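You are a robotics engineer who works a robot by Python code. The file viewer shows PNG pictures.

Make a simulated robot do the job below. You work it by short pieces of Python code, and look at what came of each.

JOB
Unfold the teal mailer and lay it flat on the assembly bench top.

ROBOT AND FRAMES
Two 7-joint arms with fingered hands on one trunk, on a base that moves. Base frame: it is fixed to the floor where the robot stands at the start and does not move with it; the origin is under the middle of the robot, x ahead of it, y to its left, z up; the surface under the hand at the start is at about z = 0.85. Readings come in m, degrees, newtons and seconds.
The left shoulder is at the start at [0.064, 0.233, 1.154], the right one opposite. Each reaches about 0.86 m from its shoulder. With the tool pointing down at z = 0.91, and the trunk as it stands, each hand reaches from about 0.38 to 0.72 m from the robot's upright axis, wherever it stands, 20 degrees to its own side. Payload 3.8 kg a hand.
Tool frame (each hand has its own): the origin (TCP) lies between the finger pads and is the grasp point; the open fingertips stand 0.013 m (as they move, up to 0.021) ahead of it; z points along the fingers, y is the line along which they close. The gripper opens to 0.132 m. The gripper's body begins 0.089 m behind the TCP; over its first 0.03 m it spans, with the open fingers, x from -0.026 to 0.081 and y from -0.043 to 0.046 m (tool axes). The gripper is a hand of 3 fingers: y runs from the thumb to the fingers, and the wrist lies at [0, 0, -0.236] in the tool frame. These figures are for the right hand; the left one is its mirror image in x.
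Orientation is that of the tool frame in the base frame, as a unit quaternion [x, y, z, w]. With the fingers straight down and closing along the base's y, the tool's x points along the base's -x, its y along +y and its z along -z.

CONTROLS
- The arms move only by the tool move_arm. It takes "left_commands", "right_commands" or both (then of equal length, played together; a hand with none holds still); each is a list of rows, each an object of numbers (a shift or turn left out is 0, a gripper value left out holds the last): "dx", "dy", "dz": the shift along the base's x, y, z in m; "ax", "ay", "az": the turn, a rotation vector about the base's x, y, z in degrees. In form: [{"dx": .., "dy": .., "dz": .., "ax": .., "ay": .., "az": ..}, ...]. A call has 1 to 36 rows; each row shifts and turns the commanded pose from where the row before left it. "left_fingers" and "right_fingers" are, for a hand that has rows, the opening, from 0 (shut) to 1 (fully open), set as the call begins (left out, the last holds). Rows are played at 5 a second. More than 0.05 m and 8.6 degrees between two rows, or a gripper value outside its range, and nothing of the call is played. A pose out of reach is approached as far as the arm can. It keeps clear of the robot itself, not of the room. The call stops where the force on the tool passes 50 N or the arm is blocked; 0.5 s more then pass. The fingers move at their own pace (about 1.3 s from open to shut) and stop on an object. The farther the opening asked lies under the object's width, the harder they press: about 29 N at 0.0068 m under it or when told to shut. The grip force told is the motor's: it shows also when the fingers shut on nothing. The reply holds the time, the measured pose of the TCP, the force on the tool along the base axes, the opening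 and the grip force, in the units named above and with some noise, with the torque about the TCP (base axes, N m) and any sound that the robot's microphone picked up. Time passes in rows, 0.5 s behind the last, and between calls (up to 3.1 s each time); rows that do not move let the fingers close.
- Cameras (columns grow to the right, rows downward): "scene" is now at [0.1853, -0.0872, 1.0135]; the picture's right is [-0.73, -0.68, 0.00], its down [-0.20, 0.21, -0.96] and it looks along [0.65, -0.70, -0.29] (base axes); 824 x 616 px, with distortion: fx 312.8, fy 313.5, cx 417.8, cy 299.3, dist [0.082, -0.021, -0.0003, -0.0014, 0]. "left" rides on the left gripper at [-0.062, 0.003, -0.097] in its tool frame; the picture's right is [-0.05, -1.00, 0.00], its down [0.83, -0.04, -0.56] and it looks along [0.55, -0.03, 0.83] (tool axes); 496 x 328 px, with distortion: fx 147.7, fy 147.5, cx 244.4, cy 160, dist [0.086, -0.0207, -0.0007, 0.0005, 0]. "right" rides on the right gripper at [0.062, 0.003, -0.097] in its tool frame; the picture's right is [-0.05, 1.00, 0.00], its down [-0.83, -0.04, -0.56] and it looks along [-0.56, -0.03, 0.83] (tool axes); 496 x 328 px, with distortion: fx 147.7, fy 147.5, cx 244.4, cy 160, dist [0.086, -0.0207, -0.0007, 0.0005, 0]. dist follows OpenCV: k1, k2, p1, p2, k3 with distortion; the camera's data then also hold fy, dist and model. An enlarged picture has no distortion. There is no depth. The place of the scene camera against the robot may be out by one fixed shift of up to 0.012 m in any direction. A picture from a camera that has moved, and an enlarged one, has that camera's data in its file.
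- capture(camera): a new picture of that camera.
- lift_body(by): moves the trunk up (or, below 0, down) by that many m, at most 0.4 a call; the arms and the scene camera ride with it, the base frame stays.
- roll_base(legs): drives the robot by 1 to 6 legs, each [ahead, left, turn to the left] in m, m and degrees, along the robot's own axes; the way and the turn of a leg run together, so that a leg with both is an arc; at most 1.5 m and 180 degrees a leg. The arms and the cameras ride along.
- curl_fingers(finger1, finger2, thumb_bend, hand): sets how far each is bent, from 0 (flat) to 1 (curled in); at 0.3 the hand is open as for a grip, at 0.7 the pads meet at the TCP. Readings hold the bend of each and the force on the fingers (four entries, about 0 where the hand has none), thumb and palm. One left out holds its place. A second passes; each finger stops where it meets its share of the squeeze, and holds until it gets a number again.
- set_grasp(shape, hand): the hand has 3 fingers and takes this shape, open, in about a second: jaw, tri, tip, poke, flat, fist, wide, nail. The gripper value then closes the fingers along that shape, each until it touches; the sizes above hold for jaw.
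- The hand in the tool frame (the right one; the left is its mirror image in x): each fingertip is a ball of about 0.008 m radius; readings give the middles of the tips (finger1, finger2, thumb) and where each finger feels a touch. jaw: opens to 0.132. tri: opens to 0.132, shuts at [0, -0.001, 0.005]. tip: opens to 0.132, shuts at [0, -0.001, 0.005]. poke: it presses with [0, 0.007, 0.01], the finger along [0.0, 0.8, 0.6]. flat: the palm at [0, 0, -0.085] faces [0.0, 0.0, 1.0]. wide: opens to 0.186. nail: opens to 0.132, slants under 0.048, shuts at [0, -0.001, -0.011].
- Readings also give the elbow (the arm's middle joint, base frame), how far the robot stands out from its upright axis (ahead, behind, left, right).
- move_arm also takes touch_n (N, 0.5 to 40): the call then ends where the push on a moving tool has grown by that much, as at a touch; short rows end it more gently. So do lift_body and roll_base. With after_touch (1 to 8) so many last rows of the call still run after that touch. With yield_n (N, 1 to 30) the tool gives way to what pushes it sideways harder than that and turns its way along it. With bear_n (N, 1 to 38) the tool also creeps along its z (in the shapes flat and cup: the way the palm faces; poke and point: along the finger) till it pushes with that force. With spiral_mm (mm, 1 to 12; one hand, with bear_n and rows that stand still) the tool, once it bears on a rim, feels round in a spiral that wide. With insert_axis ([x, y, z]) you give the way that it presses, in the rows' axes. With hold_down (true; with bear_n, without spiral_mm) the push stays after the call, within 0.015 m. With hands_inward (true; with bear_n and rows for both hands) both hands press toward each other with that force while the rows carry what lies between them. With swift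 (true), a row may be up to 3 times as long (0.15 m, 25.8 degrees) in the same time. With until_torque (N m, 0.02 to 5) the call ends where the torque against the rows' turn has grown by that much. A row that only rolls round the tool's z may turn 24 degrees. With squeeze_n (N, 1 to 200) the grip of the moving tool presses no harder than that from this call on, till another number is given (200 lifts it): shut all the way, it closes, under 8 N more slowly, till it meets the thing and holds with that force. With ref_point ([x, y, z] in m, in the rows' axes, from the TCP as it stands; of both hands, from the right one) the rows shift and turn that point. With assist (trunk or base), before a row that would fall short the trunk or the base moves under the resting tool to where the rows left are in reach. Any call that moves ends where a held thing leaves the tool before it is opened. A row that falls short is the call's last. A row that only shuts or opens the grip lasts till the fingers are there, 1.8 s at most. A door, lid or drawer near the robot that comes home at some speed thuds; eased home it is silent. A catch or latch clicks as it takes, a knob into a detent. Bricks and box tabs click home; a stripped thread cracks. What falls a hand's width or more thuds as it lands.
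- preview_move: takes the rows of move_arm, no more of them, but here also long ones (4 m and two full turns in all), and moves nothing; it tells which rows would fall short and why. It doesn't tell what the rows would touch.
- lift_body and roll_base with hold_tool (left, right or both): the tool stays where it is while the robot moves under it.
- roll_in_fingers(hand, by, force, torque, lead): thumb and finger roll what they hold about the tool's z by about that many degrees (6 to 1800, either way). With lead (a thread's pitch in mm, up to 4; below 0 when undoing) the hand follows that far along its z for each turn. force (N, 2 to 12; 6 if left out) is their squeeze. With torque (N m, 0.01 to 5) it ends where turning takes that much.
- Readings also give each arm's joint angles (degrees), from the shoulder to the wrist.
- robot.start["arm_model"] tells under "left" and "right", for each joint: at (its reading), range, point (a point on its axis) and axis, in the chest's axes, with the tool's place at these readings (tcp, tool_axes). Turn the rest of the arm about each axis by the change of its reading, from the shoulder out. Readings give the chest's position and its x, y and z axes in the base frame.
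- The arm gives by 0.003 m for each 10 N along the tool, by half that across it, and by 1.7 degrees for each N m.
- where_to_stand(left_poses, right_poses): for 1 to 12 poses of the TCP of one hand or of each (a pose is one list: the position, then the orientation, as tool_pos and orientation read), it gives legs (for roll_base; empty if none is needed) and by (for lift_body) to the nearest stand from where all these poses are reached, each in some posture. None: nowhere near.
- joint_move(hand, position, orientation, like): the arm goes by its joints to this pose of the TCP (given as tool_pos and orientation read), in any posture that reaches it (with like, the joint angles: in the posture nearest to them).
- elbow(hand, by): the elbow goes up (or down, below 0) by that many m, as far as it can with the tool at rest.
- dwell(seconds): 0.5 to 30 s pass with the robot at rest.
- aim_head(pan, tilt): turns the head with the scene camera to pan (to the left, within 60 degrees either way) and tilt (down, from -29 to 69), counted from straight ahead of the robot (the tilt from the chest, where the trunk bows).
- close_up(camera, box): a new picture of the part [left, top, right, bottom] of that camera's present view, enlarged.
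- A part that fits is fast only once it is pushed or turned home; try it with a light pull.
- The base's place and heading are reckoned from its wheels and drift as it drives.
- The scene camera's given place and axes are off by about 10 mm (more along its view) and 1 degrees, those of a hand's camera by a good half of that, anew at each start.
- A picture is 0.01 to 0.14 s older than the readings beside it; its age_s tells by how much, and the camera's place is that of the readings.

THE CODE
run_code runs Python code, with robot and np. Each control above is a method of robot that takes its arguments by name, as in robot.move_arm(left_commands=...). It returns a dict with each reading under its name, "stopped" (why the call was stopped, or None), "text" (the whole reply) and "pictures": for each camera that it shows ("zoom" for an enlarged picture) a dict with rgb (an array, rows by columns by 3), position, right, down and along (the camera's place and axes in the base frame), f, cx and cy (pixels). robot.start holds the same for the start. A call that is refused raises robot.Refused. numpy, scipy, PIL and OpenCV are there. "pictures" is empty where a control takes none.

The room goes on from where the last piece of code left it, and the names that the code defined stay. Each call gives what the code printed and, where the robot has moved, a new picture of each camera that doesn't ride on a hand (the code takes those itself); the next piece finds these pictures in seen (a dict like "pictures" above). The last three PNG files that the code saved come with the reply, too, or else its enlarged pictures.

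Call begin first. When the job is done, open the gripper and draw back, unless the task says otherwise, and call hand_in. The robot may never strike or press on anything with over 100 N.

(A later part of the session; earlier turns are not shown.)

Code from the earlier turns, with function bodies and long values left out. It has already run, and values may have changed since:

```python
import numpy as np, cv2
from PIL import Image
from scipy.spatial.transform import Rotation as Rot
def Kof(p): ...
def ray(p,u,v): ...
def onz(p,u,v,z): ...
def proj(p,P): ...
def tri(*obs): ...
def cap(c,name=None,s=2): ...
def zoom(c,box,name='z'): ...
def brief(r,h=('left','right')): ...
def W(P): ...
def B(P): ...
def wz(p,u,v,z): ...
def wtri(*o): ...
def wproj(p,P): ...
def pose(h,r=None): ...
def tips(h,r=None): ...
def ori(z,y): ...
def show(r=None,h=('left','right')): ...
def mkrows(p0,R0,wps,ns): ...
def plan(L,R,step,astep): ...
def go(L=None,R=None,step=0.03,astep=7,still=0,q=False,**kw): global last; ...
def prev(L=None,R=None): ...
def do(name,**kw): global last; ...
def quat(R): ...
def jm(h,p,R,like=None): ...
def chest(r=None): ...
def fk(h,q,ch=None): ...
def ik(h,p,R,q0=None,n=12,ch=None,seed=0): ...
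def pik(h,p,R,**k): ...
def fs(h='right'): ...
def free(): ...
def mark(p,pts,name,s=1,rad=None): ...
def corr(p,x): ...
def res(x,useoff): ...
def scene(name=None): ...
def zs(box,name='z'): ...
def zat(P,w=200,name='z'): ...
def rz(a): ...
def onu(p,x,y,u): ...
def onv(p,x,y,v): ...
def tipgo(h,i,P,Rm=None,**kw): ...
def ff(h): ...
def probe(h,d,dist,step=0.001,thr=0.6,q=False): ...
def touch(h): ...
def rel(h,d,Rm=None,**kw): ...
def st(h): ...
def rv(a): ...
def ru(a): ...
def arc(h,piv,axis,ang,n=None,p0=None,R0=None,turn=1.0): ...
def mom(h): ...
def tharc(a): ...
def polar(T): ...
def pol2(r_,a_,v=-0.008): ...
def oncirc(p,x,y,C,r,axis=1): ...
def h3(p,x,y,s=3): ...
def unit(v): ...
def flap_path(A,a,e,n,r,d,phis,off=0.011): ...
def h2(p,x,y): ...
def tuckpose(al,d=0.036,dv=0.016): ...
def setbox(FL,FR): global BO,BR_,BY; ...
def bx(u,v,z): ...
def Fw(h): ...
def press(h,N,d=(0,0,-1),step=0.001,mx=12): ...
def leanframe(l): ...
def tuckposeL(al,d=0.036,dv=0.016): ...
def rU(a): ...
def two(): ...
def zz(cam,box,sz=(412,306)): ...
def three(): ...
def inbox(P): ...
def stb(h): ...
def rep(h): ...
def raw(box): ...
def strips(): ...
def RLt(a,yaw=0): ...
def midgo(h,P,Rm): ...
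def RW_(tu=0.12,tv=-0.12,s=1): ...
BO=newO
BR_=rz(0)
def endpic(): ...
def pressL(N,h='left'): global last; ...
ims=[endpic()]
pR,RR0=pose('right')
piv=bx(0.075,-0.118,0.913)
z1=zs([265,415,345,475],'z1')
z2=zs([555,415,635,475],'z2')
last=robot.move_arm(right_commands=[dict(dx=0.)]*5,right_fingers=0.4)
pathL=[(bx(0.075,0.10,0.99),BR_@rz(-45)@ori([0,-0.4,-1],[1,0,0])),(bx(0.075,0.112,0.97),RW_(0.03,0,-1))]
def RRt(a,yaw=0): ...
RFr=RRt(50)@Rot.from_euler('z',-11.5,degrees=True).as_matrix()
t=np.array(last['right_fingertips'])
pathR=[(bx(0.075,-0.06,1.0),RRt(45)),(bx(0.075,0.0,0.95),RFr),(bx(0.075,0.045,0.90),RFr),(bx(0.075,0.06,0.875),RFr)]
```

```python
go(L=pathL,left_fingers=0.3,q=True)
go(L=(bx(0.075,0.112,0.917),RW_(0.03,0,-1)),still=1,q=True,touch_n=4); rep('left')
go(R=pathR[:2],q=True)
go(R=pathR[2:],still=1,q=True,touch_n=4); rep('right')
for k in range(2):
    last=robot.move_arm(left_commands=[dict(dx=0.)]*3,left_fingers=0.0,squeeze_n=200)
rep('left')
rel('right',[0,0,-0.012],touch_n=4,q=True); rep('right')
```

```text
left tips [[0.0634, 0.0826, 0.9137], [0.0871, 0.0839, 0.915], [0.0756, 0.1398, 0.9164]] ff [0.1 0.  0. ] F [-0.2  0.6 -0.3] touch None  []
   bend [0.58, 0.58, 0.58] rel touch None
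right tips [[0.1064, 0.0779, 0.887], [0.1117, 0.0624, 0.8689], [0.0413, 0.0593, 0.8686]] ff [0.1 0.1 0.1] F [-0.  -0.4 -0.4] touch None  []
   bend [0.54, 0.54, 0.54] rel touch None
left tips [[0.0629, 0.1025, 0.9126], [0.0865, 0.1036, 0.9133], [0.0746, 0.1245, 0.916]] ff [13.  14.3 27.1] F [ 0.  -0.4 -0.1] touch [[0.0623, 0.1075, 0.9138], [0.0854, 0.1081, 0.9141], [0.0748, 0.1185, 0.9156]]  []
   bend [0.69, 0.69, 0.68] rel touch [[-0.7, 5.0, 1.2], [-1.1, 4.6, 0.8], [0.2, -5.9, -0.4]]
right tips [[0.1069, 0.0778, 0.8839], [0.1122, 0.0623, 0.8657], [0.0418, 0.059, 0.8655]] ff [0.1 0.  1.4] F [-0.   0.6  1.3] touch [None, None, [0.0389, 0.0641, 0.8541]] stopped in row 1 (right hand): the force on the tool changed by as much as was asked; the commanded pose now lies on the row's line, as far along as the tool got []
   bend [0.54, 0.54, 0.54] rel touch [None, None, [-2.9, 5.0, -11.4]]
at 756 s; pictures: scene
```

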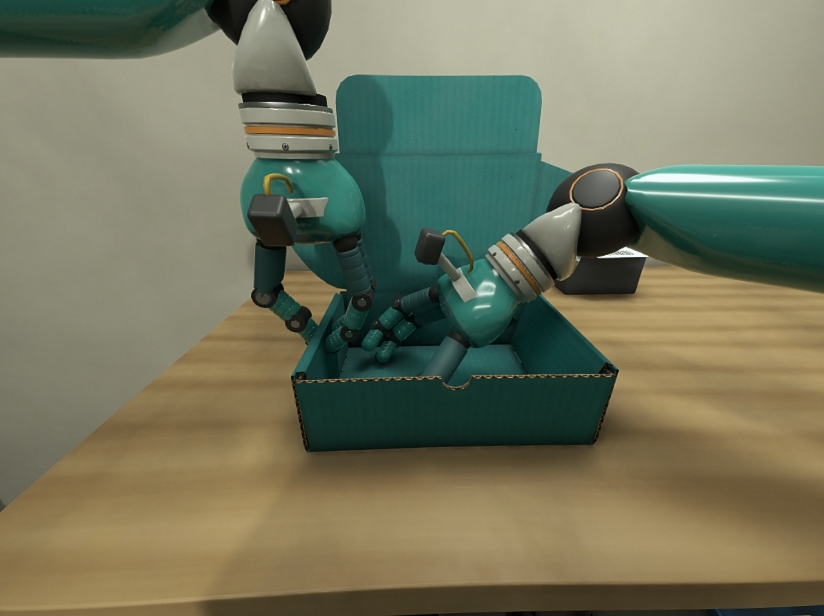

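```python
pressL(30,'right')
def endpic(s=1): 
    S=scene(); c=wproj(S,bx(0.003,0.11*s,0.923))[0]
    return raw([int(c[0]-24),int(c[1]-20),int(c[0]+24),int(c[1]+16)])[::2,::2]
ims=[endpic()]
pL,RL0=pose('left'); piv=bx(0.075,0.118,0.913)
for lift,roll in ((0.003,0),(0.005,4),(0.007,8),(0.008,12),(0.009,16),(0.010,20),(0.011,24),(0.012,28)):
    Q=Rot.from_rotvec(BR_[:,0]*np.radians(-roll)).as_matrix()
    go(L=(piv+Q@(pL-piv)+np.array([0,0,lift]),Q@RL0),q=True); rep('left'); print('   roll',roll,'M',mom('left'),'R',(Fw('right')@BR_).round(1),ff('right'))
    ims.append(endpic())
    if last['stopped'] or Fw('right')[2]>45 or ff('left').max()<1: break
while len(ims)%3: ims.append(ims[-1]*0)
Image.fromarray(np.vstack([np.hstack(ims[i:i+3]) for i in range(0,len(ims),3)])).save('st.png')
```

```text
press [-3.9 -1.8 27.3] [ 0.   0.  27.3]
left tips [[0.0635, 0.1005, 0.912], [0.0871, 0.1015, 0.9127], [0.0753, 0.1224, 0.9154]] ff [13.  13.4 25.8] F [ 1.9 -1.7 -6.3] touch [[0.0628, 0.1057, 0.9124], [0.086, 0.1072, 0.9135], [0.0754, 0.1156, 0.9146]]  []
   bend [0.69, 0.69, 0.68] rel touch [[-0.7, 5.3, 0.4], [-1.2, 5.7, 0.8], [0.1, -6.9, -0.8]]
   roll 0 M [-0.04  0.    0.01] R [-4.  -0.7 27.7] [ 0.   0.  27.7]
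left tips [[0.0631, 0.1032, 0.9142], [0.0867, 0.1044, 0.9147], [0.0748, 0.1254, 0.916]] ff [12.3 12.9 24.1] F [  4.   -0.6 -12.3] touch [[0.0628, 0.1088, 0.9138], [0.0855, 0.1102, 0.9148], [0.0748, 0.1185, 0.9144]]  []
   bend [0.69, 0.69, 0.68] rel touch [[-0.3, 5.6, -0.4], [-1.2, 5.8, 0.1], [0.0, -6.9, -1.6]]
   roll 4 M [ 0.08 -0.07  0.01] R [-5.4 -1.5 28. ] [ 0.1  3.3 24.5]
left tips [[0.0617, 0.1038, 0.9186], [0.0857, 0.1026, 0.9179], [0.074, 0.1232, 0.917]] ff [11.  11.6 25.1] F [  3.4   2.1 -22.9] touch [[0.0614, 0.1082, 0.9178], [0.0853, 0.1076, 0.9183], [0.0741, 0.1177, 0.9181]]  []
   bend [0.69, 0.69, 0.68] rel touch [[-0.3, 4.4, -0.8], [-0.5, 5.1, 0.4], [0.0, -5.5, 1.1]]
   roll 8 M [ 0.04 -0.04  0.02] R [-4.4 -4.  29.7] [ 0.   9.4 20.9]
left tips [[0.0645, 0.1024, 0.9215], [0.0886, 0.1013, 0.9209], [0.0761, 0.1225, 0.9183]] ff [10.9 12.1 26.1] F [  3.5   2.4 -25.5] touch [[0.0662, 0.1064, 0.921], [0.0884, 0.1071, 0.9209], [0.0764, 0.1166, 0.9189]]  []
   bend [0.69, 0.69, 0.68] rel touch [[1.7, 4.1, -0.5], [-0.2, 5.8, 0.0], [0.3, -5.9, 0.6]]
   roll 12 M [ 0.1  -0.03 -0.04] R [-5.7 -3.5 32.5] [ 0.1 10.3 22.7]
left tips [[0.0613, 0.1018, 0.9234], [0.0862, 0.1018, 0.9237], [0.0739, 0.1228, 0.9196]] ff [11.2 12.4 25.6] F [  5.4   2.3 -27.9] touch [[0.0634, 0.1071, 0.9233], [0.0866, 0.1081, 0.9241], [0.0737, 0.1172, 0.9199]]  []
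   bend [0.69, 0.69, 0.68] rel touch [[2.1, 5.4, -0.1], [0.4, 6.3, 0.4], [-0.1, -5.6, 0.3]]
   roll 16 M [ 0.13  0.   -0.04] R [-6.6 -3.1 33.5] [ 0.  12.2 22.8]
left tips [[0.0621, 0.1032, 0.9284], [0.086, 0.1019, 0.9286], [0.0741, 0.1216, 0.923]] ff [11.2 12.1 25.5] F [  4.7   2.3 -28.6] touch [[0.0631, 0.1075, 0.9276], [0.0871, 0.1074, 0.9287], [0.0743, 0.1166, 0.9225]]  []
   bend [0.7, 0.7, 0.68] rel touch [[1.0, 4.4, -0.8], [1.1, 5.5, 0.1], [0.2, -5.0, -0.5]]
   roll 20 M [ 0.18  0.01 -0.02] R [-5.6 -3.1 34.1] [ 0.  11.9 22.9]
left tips [[0.0613, 0.1033, 0.9286], [0.0853, 0.1021, 0.9286], [0.0735, 0.1224, 0.9219]] ff [10.6 12.  25.6] F [  3.8   1.7 -27.5] touch [[0.062, 0.1079, 0.9274], [0.0855, 0.1072, 0.9287], [0.0736, 0.1164, 0.9208]]  []
   bend [0.7, 0.69, 0.68] rel touch [[0.6, 4.6, -1.2], [0.2, 5.1, 0.1], [0.1, -6.0, -1.1]]
   roll 24 M [ 0.15 -0.06 -0.06] R [-5.3 -1.9 32.9] [ 0.  11.  21.8]
left tips [[0.0645, 0.1093, 0.943], [0.0885, 0.1109, 0.9436], [0.077, 0.1134, 0.9437]] ff [0.  0.1 0. ] F [ 0.3 -0.6 -1.3] touch None stopped in row 1 (left hand): the held thing left the tool; the commanded pose is now the measured one []
   bend [0.74, 0.74, 0.74] rel touch None
   roll 28 M [ 0.02 -0.01  0.02] R [1.3 0.4 3.8] [0.1 0.1 4. ]
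at 767 s; pictures: scene, st.png
```

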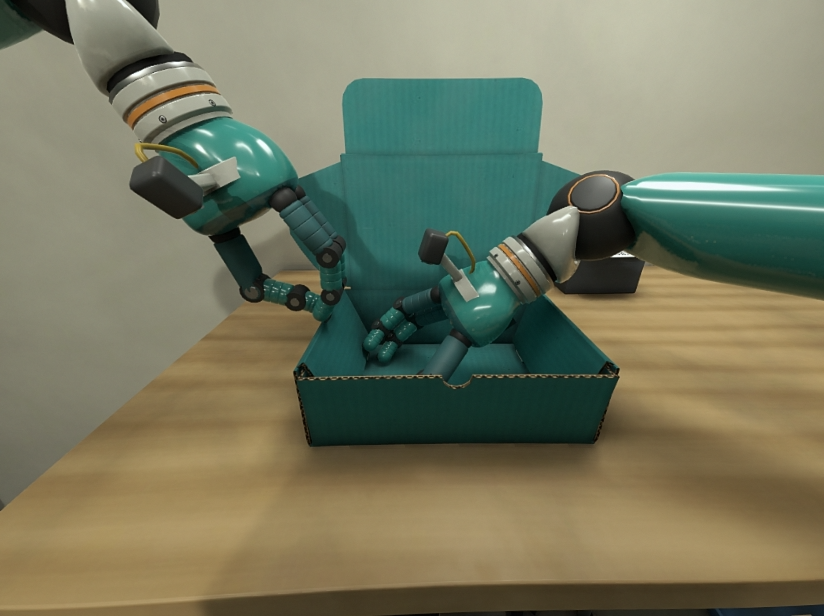

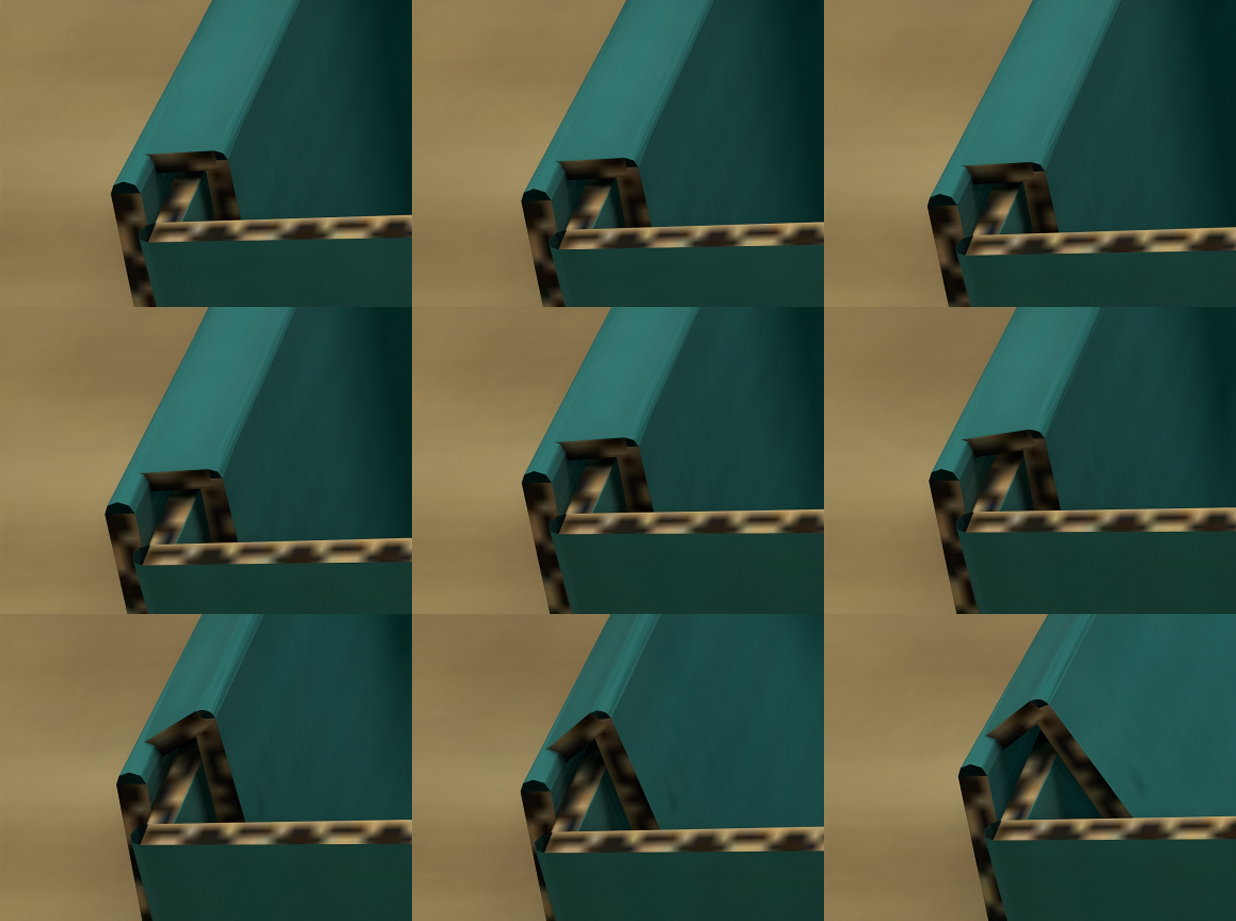

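```python
rel('left',[0,0.01,0.04],q=True)
if last['stopped']: rel('left',[0,0.01,0.04],q=True)
rel('right',[0,-0.02,0.012],q=True,still=1); rep('right')
pr=cap('right','r0',2)
go(L=(pose('left')[0]+np.array([-0.02,0.08,0.02]),None),R=(pose('right')[0]+np.array([0,-0.11,0.13]),None),left_fingers=0.4,q=True); rep('left')
z1=zs([280,270,640,460],'z1')
```

```text
right tips [[0.1066, 0.0571, 0.8926], [0.1115, 0.0427, 0.874], [0.0405, 0.0389, 0.8747]] ff [0. 0. 0.] F [ 0.5 -0.1 -0.4] touch None  []
   bend [0.54, 0.54, 0.54] rel touch None
left tips [[0.0457, 0.1702, 1.014], [0.0697, 0.1698, 1.0153], [0.0577, 0.2315, 0.9846]] ff [0. 0. 0.] F [-0.4  0.2  0. ] touch None  []
   bend [0.54, 0.54, 0.54] rel touch None
at 771 s; pictures: scene, r0.png, z1.png
```

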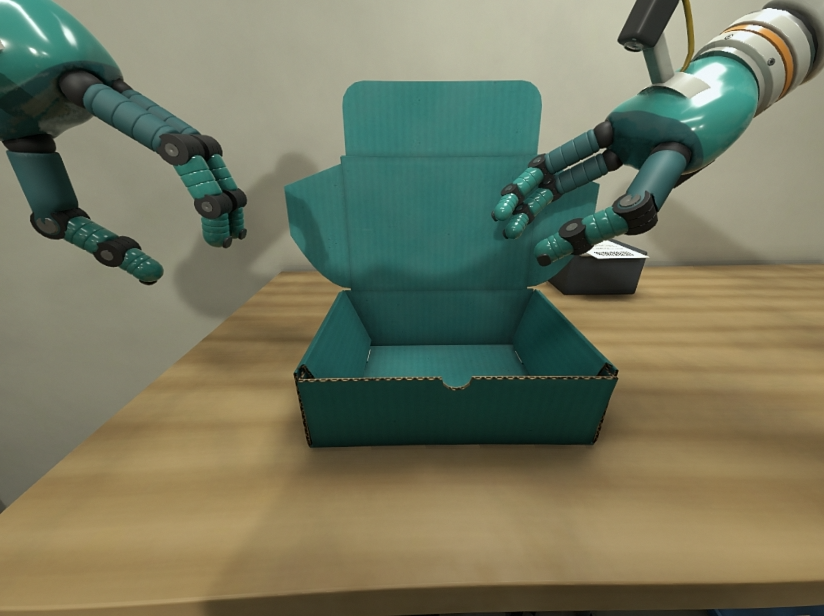

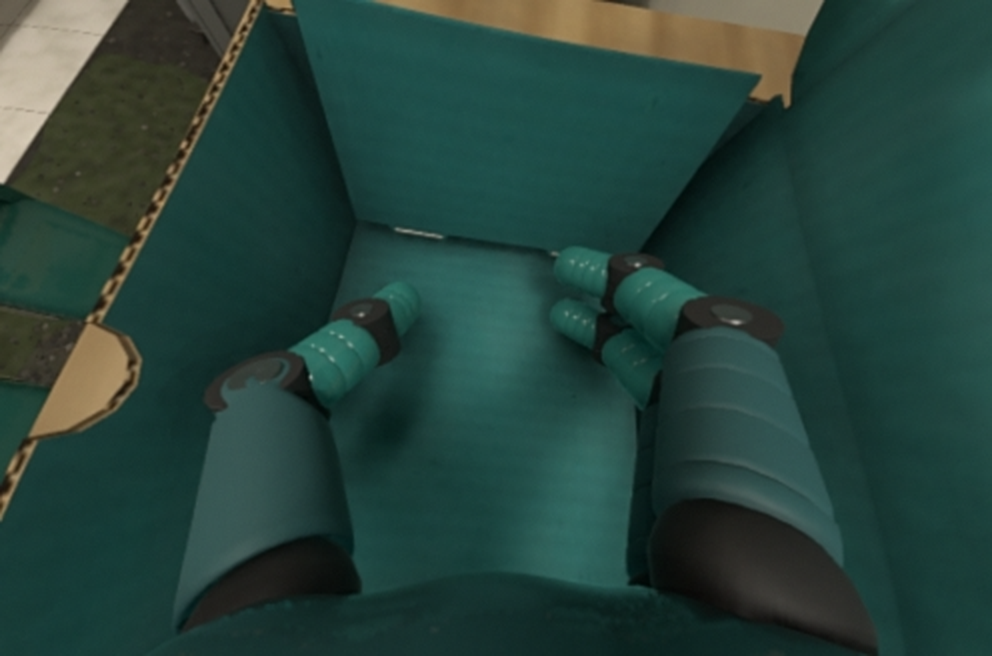

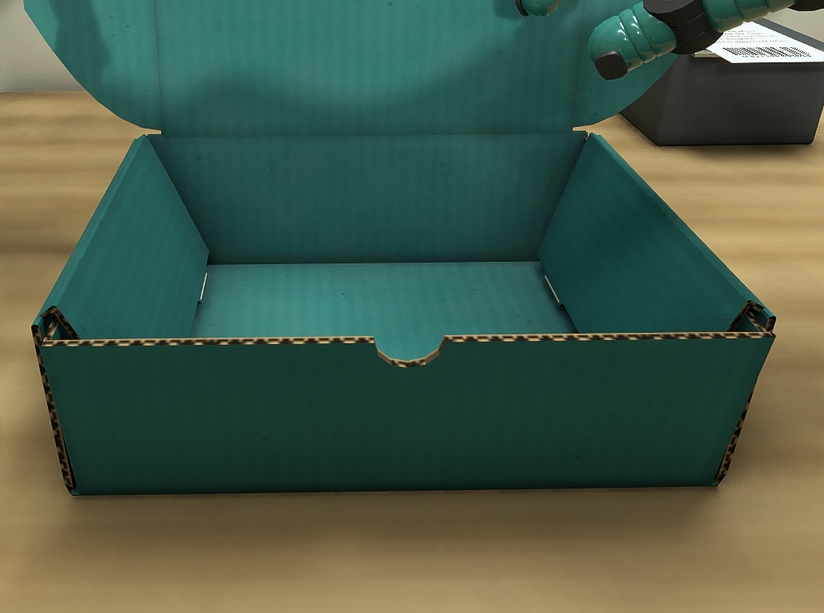

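```python
setbox(wz(z1,71,495,.85),wz(z1,719,487,.85))
def onplane(p,x,y,P0,n):
    a=wz(p,x,y,0.85); b=wz(p,x,y,0.95); d=b-a
    return a+d*((np.array(P0)-a)@n)/(d@n)
def bu(p,x,y,u): return inbox(onplane(p,x,y,bx(u,0,0.85),BR_[:,0]))[0]
for nm,(x,y) in dict(Lfoot=(210,250),Ltop=(148,136),Rfoot=(538,252),Rtop=(590,134)).items(): print(nm,bu(z1,x,y,0.1443))
```

```text
box [ 0.4687 -0.0234  0.85  ] 0.5 0.231
Lfoot [0.1443 0.0829 0.8614]
Ltop [0.1443 0.1092 0.9268]
Rfoot [ 0.1443 -0.0909  0.8585]
Rtop [ 0.1443 -0.1082  0.9264]
at 771 s; pictures: none, as the robot has not moved
```

```python
go(R=(bx(0.06,-0.04,1.02),RRt(15)),q=True)
do('set_grasp',shape='wide',hand='right'); print(last['right_fingertips'],last['right_bend'])
for o in (0.85,0.7,0.58):
    last=robot.move_arm(right_commands=[dict(dx=0.)]*3,right_fingers=o); print(o,last['right_fingertips'],last['right_bend'])
go(R=[(bx(0.075,-0.035,0.98),RRt(15)),(bx(0.075,-0.035,0.914),RRt(15))],still=1,q=True,touch_n=4); rep('right')
```

```text
[[0.0122, 0.101, -0.0107], [-0.0128, 0.1009, -0.0114], [0.0004, -0.0989, -0.012]] [0.03, 0.03, 0.3]
0.85 [[0.0118, 0.0869, -0.0021], [-0.011, 0.0868, -0.0021], [0.0006, -0.0871, -0.0032]] [0.18, 0.18, 0.1]
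0.7 [[0.0121, 0.0704, 0.0058], [-0.0115, 0.0703, 0.0066], [0.0, -0.0721, 0.0063]] [0.32, 0.32, 0.3]
0.58 [[0.0123, 0.0621, 0.0052], [-0.012, 0.0608, 0.0041], [-0.0003, -0.0637, 0.0037]] [0.37, 0.38, 0.38]
right tips [[0.1355, -0.0212, 0.9128], [0.1342, -0.0449, 0.9074], [0.0097, -0.0337, 0.9108]] ff [0. 0. 0.] F [-1.3 -0.7  0.9] touch None  []
   bend [0.37, 0.38, 0.38] rel touch None
at 783 s; pictures: scene
```

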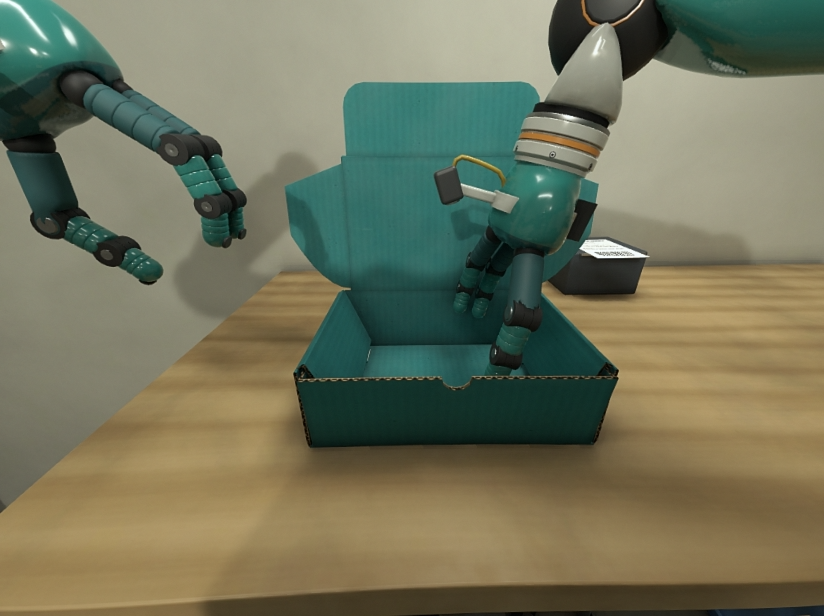

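```python
go(R=(bx(0.077,-0.02,0.911),RRt(15)),q=True)
def view(): return raw([270,250,650,480])
ims=[]
for o,dz in ((0.72,0),(0.78,-0.002),(0.84,-0.003),(0.9,-0.003),(0.95,-0.003)):
    last=robot.move_arm(right_commands=[dict(dz=dz/3)]*3,right_fingers=o); rep('right')
    ims.append(view())
    if ff('right')[2]>27 or last['stopped']: break
Image.fromarray(np.vstack([ims[0],ims[-2],ims[-1]])).save('st.png')
```

```text
right tips [[0.1482, -0.0078, 0.9079], [0.1461, -0.031, 0.902], [0.0035, -0.0193, 0.9069]] ff [ 4.2  6.  10. ] F [-0.1 -0.4  1.2] touch [[0.1546, -0.0096, 0.9056], [0.1544, -0.0314, 0.8999], [-0.0048, -0.022, 0.9019]]  []
   bend [0.31, 0.31, 0.31] rel touch [[6.4, -1.8, -2.3], [8.3, -0.5, -2.1], [-8.3, -2.7, -5.0]]
right tips [[0.1593, -0.0078, 0.9123], [0.158, -0.0315, 0.9055], [0.0032, -0.0192, 0.9069]] ff [ 5.3  6.6 12.9] F [ 0.6 -0.5  1.6] touch [[0.1666, -0.0116, 0.9061], [0.164, -0.0334, 0.8995], [-0.004, -0.022, 0.8975]]  []
   bend [0.23, 0.24, 0.29] rel touch [[7.2, -3.9, -6.2], [6.0, -1.9, -6.0], [-7.2, -2.8, -9.4]]
right tips [[0.1446, -0.008, 0.9037], [0.1481, -0.032, 0.8981], [0.0149, -0.0192, 0.8991]] ff [0.1 0.5 0.1] F [ 0.1 -0.5  0.3] touch [None, [0.143, -0.0493, 0.9341], None]  []
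   bend [0.34, 0.33, 0.31] rel touch [None, [-5.1, -17.4, 36.0], None]
right tips [[0.175, -0.0101, 0.9145], [0.1743, -0.0346, 0.9089], [-0.0229, -0.0235, 0.9176]] ff [0.  1.7 1.3] F [0.2 0.4 1.7] touch [None, [0.1832, -0.0364, 0.9037], [-0.0327, -0.0271, 0.9113]]  []
   bend [0.08, 0.08, 0.0] rel touch [None, [8.9, -1.8, -5.2], [-9.8, -3.6, -6.3]]
right tips [[0.1741, -0.0088, 0.9132], [0.1755, -0.0324, 0.9069], [-0.0196, -0.0222, 0.9133]] ff [0.1 2.1 2.5] F [-0.8 -0.9  4.1] touch [None, [0.1828, -0.0349, 0.9027], [-0.0286, -0.0249, 0.9073]]  []
   bend [0.09, 0.08, 0.0] rel touch [None, [7.3, -2.5, -4.2], [-8.9, -2.7, -6.0]]
at 792 s; pictures: scene, st.png
```

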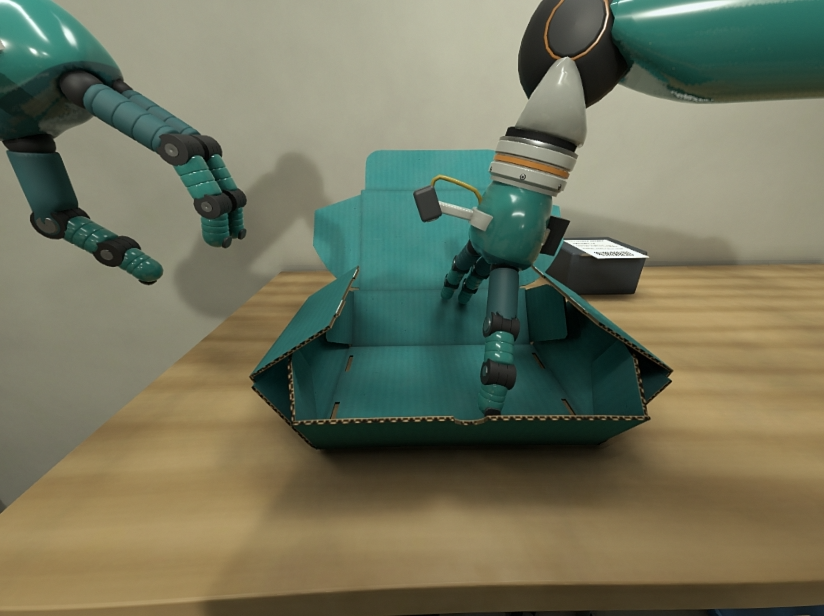

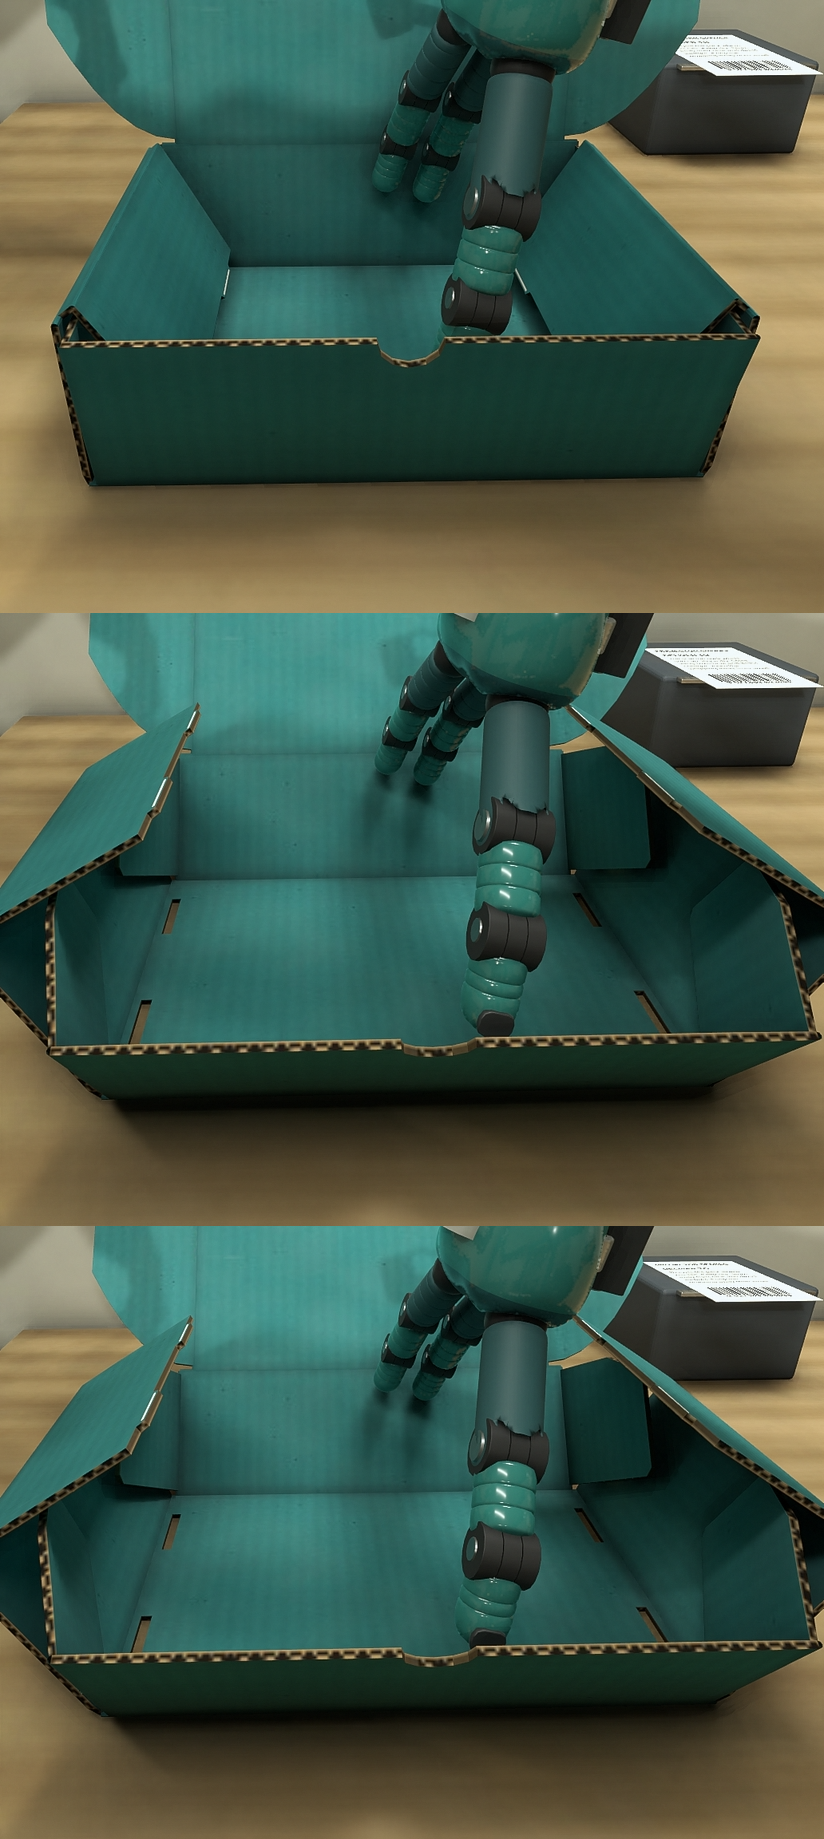

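```python
z1=zs([230,250,450,465],'z1'); z2=zs([500,250,700,465],'z2')
pr=cap('right','r0',2)
```

```text
at 792 s; pictures: z1.png, z2.png, r0.png
```

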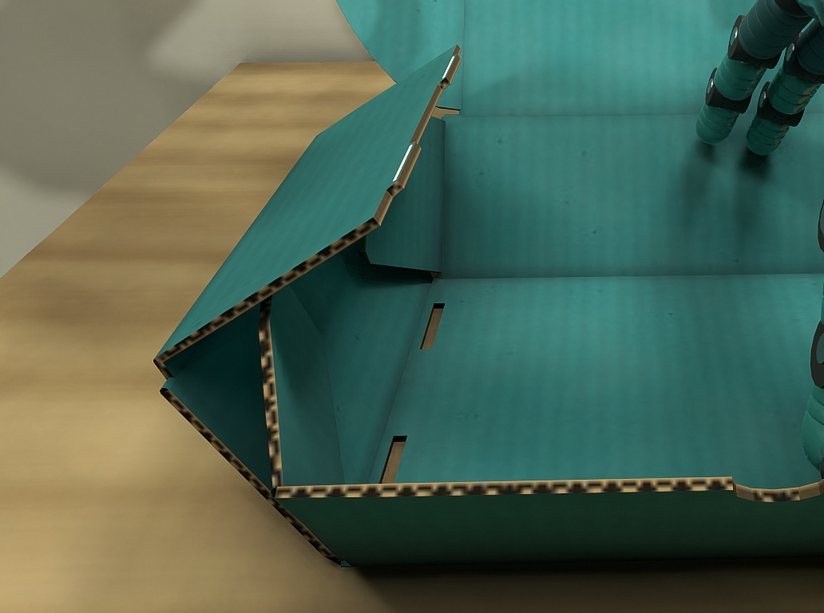

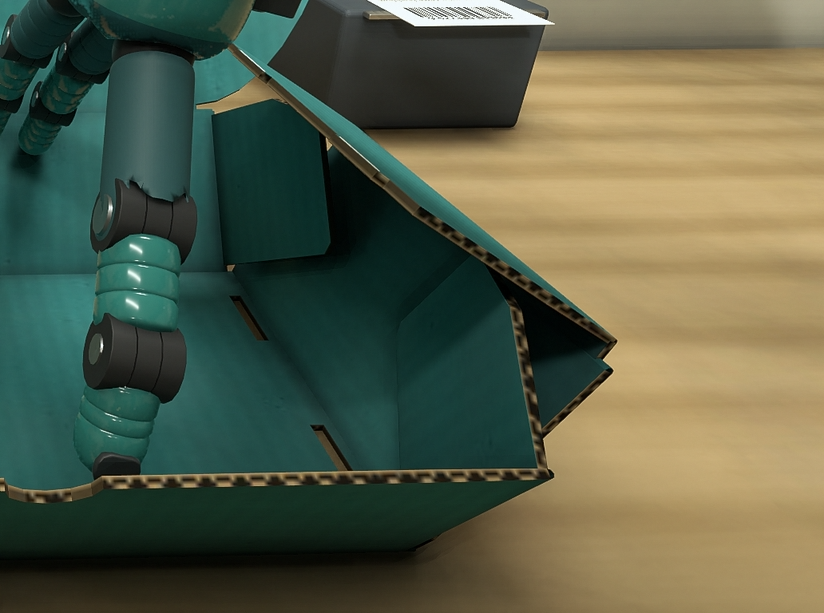

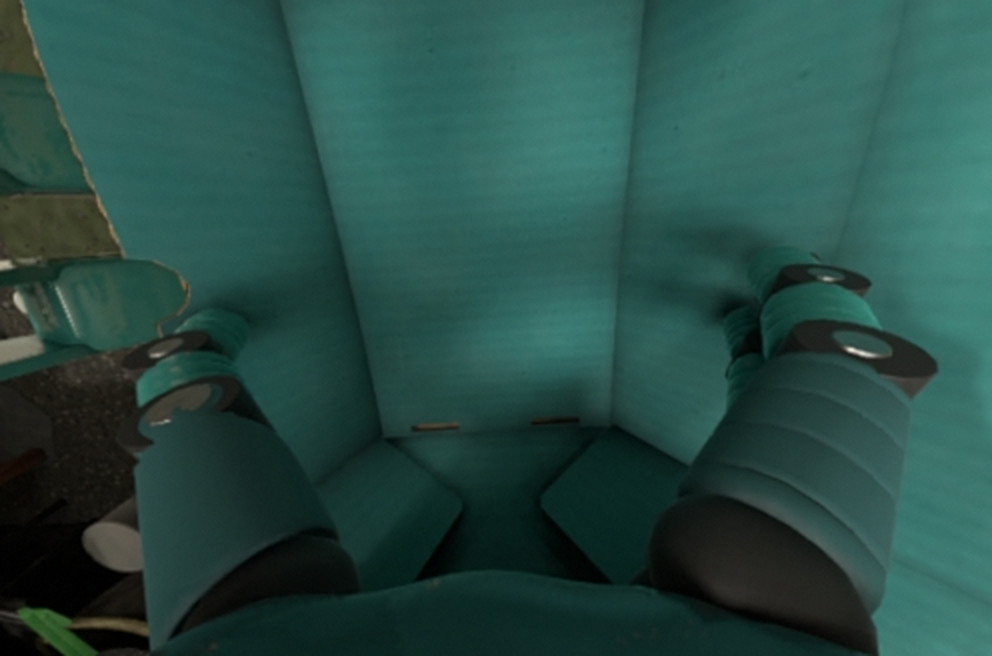

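```python
print(wz(z1,342,567,.85),inbox(wz(z1,342,567,.85)))
def prof(p,pts,us=(0,0,0.0057,0.0057),s=1):
    P=[bu(p,x,y,u) for (x,y),u in zip(pts,us)]
    ang=[np.degrees(np.arctan2(b[2]-a[2],s*(b[1]-a[1]))) for a,b in zip(P[:-1],P[1:])]
    print([q[1:].round(4).tolist() for q in P],'ang',np.round(ang,0),'len',[round(float(np.linalg.norm((b-a)[1:])),4) for a,b in zip(P[:-1],P[1:])])
prof(z1,[(342,564),(164,388),(157,362),(377,223)])
prof(z2,[(425,543),(610,372),(614,342),(420,212)],s=-1)
```

```text
[0.4659 0.0866 0.85  ] [[-0.0019  0.11    0.85  ]]
[[0.1107, 0.849], [0.1479, 0.9128], [0.1515, 0.9166], [0.0894, 0.9577]] ang [ 60.  47. 147.] len [0.0739, 0.0052, 0.0745]
[[-0.1221, 0.854], [-0.1561, 0.9145], [-0.1596, 0.9197], [-0.0988, 0.9592]] ang [ 61.  56. 147.] len [0.0694, 0.0063, 0.0725]
at 792 s; pictures: none, as the robot has not moved
```

```python
last=robot.move_arm(right_commands=[dict(dy=0.0,dz=0.001)]*4,right_fingers=0.75); 
go(R=(pose('right')[0]+np.array([0,0.012,0.0]),RRt(8)),right_fingers=0.55,still=3,q=True); rep('right')
go(R=(pose('right')[0]+np.array([0,0,0.10]),None),q=True,touch_n=3); rep('right')
go(R=(pose('right')[0]+np.array([-0.02,-0.17,0.02]),RRt(30)),q=True)
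do('set_grasp',shape='jaw',hand='right')
z1=zs([250,250,470,465],'z1'); z2=zs([460,250,680,465],'z2')
```

```text
right tips [[0.133, 0.0055, 0.9002], [0.1335, -0.0189, 0.8968], [0.021, -0.007, 0.8997]] ff [0. 0. 0.] F [-0.1 -0.2  0.2] touch None  []
   bend [0.41, 0.41, 0.39] rel touch None
right tips [[0.1354, 0.0052, 1.0005], [0.1357, -0.019, 0.9968], [0.0171, -0.0075, 1.0005]] ff [0.  0.1 0.1] F [0.4 0.1 0.3] touch None  []
   bend [0.39, 0.39, 0.39] rel touch None
at 802 s; pictures: scene, z1.png, z2.png
```

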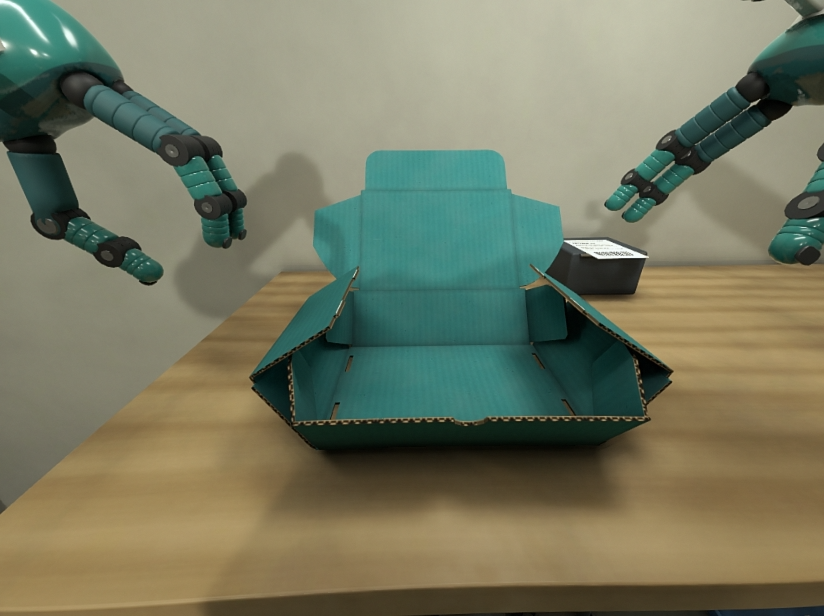

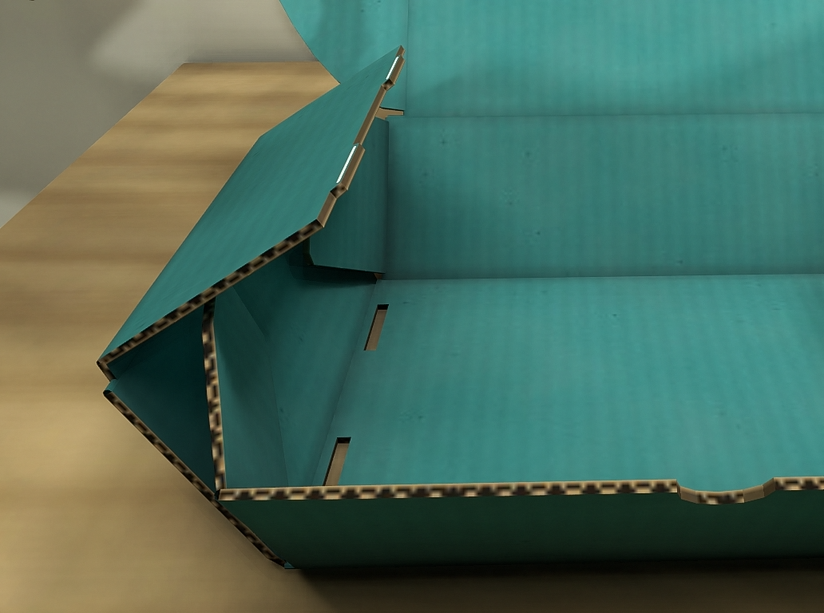

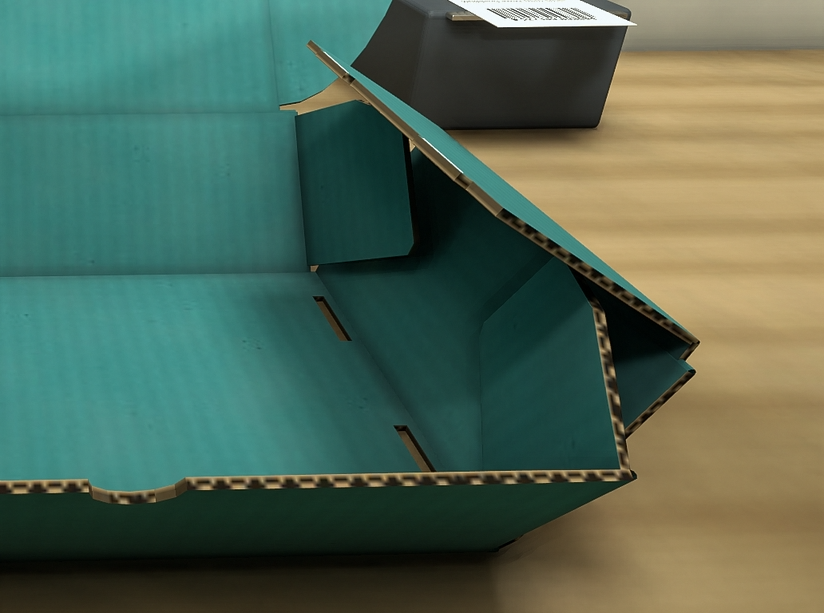

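```python
A=wz(z1,286,569,.85); 
sl=[wz(z1,338,438,.853),wz(z1,381,305,.853),wz(z2,400,426,.853),wz(z2,318,296,.853)]
print(inbox(A),[inbox(x)[0].tolist() for x in sl], inbox(wz(z1,380,280,.853)),inbox(wz(z2,316,271,.853)))
```

```text
[[-0.0019  0.1099  0.85  ]] [[0.0471, 0.1057, 0.853], [0.1235, 0.1051, 0.853], [0.0495, -0.1125, 0.853], [0.1267, -0.1116, 0.853]] [[0.1421 0.1088 0.853 ]] [[ 0.1456 -0.1173  0.853 ]]
at 802 s; pictures: none, as the robot has not moved
```

```python
BO=BO+np.array([-0.001,-0.004,0]);BY=1.3;BR_=rz(BY)
TF=np.array([0,0.0735,0.005])
def fp(s,r,z,tv=0.0,tu=0.1,u=0.075,t=TF):
    # s=+1 right hand/right side, -1 left
    Rm=RW_(tu,tv,s); return (bx(u,-s*r,z)-Rm@t,Rm)
pre=[(0.06,1.03,0.1),(0.062,0.99,0.0)]
sweep=[(0.066,0.943,0),(0.10,0.946,0),(0.13,0.942,0),(0.16,0.929,0),(0.183,0.912,-0.05)]
for a in (75,60,45,30,15):
    a_=np.radians(a); sweep.append((0.1965+0.055*np.cos(a_)-0.0095*np.sin(a_),0.8515+0.055*np.sin(a_)+0.0095*np.cos(a_),-0.1))
prev([fp(-1,*w) for w in pre+sweep],[fp(1,*w) for w in pre+sweep])
```

```text
every row is in reach
left fingertips at the last pose, as now bent (base frame): [[0.481, -0.214, 0.877], [0.503, -0.223, 0.879], [0.518, -0.155, 0.885]]
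right fingertips at the last pose, as now bent (base frame): [[0.274, -0.706, 0.872], [0.295, -0.715, 0.875], [0.226, -0.845, 0.89]]
at 802 s; pictures: scene
```

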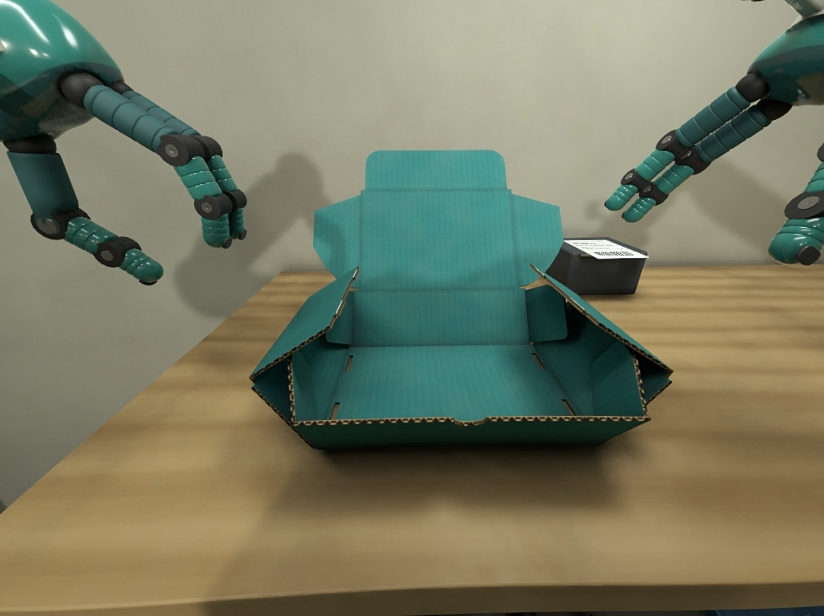

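```python
go(L=[fp(-1,*w) for w in pre],R=[fp(1,*w) for w in pre],left_fingers=1.0,right_fingers=1.0,q=True)
go(L=fp(-1,*sweep[0]),R=fp(1,*sweep[0]),still=1,q=True,touch_n=3); stb('left'); stb('right')
```

```text
left tips [[0.0643, 0.0645, 0.9412], [0.0877, 0.0641, 0.9433], [0.0749, 0.2131, 0.943]] ff [0.  0.1 0. ] F [-0.2  0.4 -1.1] touch None  []
right tips [[0.0645, -0.0652, 0.9427], [0.0872, -0.0654, 0.9459], [0.0759, -0.2132, 0.9457]] ff [0.  0.  0.1] F [ 0.  -0.1 -0.5] touch None  []
at 808 s; pictures: scene
```

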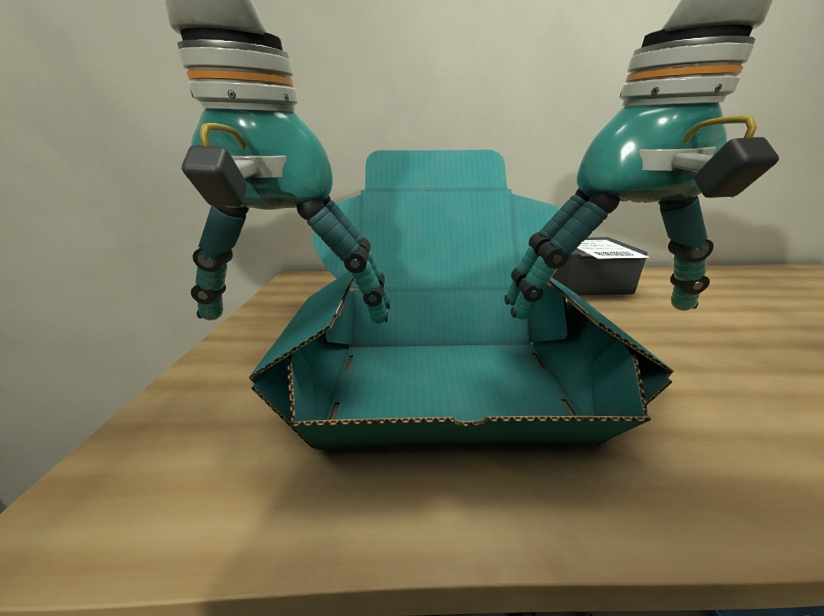

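```python
TF=np.array([0,0.0575,0.005])
def fp(s,r,z,tv=0.0,tu=0.1,u=0.075,t=None):
    t=TF if t is None else t
    Rm=RW_(tu,tv,s); return (bx(u,-s*r,z)-Rm@t,Rm)
go(L=fp(-1,*sweep[0]),R=fp(1,*sweep[0]),left_fingers=0.75,right_fingers=0.75,step=0.004,still=1,q=True); stb('left'); stb('right')
ims=[]
for w in sweep[1:5]:
    go(L=fp(-1,*w),R=fp(1,*w),step=0.007,q=True); stb('left'); stb('right')
    ims.append(raw([130,220,790,480]))
    if last['stopped'] or max(ff('left').max(),ff('right').max())>5: break
Image.fromarray(np.vstack(ims)).save('st.png')
```

```text
left tips [[0.0641, 0.0707, 0.9401], [0.0878, 0.0714, 0.9425], [0.0751, 0.1764, 0.9428]] ff [0. 0. 0.] F [-0.1  0.7  0.1] touch None  []
right tips [[0.063, -0.0721, 0.9393], [0.0867, -0.0731, 0.9421], [0.0752, -0.1751, 0.9409]] ff [0.  0.1 0. ] F [-0.1  0.9  1.2] touch None  []
left tips [[0.0617, 0.1029, 0.9458], [0.0852, 0.1012, 0.9476], [0.0744, 0.2186, 0.948]] ff [0.  0.2 0.1] F [ 0.  -0.3  0.9] touch None  []
right tips [[0.0651, -0.0995, 0.9473], [0.0884, -0.0998, 0.9495], [0.0762, -0.2147, 0.9492]] ff [0.  0.2 0. ] F [0.1 0.3 0. ] touch None  []
left tips [[0.0612, 0.1303, 0.9403], [0.0848, 0.1285, 0.9421], [0.074, 0.246, 0.9423]] ff [0.  0.2 0.1] F [-0.3 -0.1 -0.3] touch None  []
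right tips [[0.0616, -0.133, 0.939], [0.0852, -0.1321, 0.9415], [0.0727, -0.2483, 0.9409]] ff [0.1 0.3 0. ] F [0.1 0.9 0. ] touch [None, [0.0836, -0.1346, 0.958], None]  []
left tips [[0.0631, 0.1606, 0.927], [0.0866, 0.1591, 0.9289], [0.0748, 0.2764, 0.929]] ff [0.2 0.3 0. ] F [-0.  -0.2  0.1] touch None  []
right tips [[0.0642, -0.1588, 0.9295], [0.0877, -0.1578, 0.9322], [0.0754, -0.274, 0.9323]] ff [0.3 0.1 0. ] F [ 0.1  0.  -0.1] touch None  []
left tips [[0.0649, 0.1818, 0.9122], [0.0882, 0.1818, 0.9134], [0.0752, 0.2989, 0.9187]] ff [0.4 0.3 0. ] F [ 0.4 -0.1  0.3] touch [[0.066, 0.1899, 0.9121], [0.0885, 0.189, 0.913], None]  []
right tips [[0.0614, -0.1829, 0.9111], [0.0861, -0.1827, 0.913], [0.0735, -0.2987, 0.9189]] ff [0.4 0.2 0. ] F [-0.2  0.7 -0.2] touch [[0.0629, -0.1904, 0.9107], None, None]  []
at 815 s; pictures: scene
```

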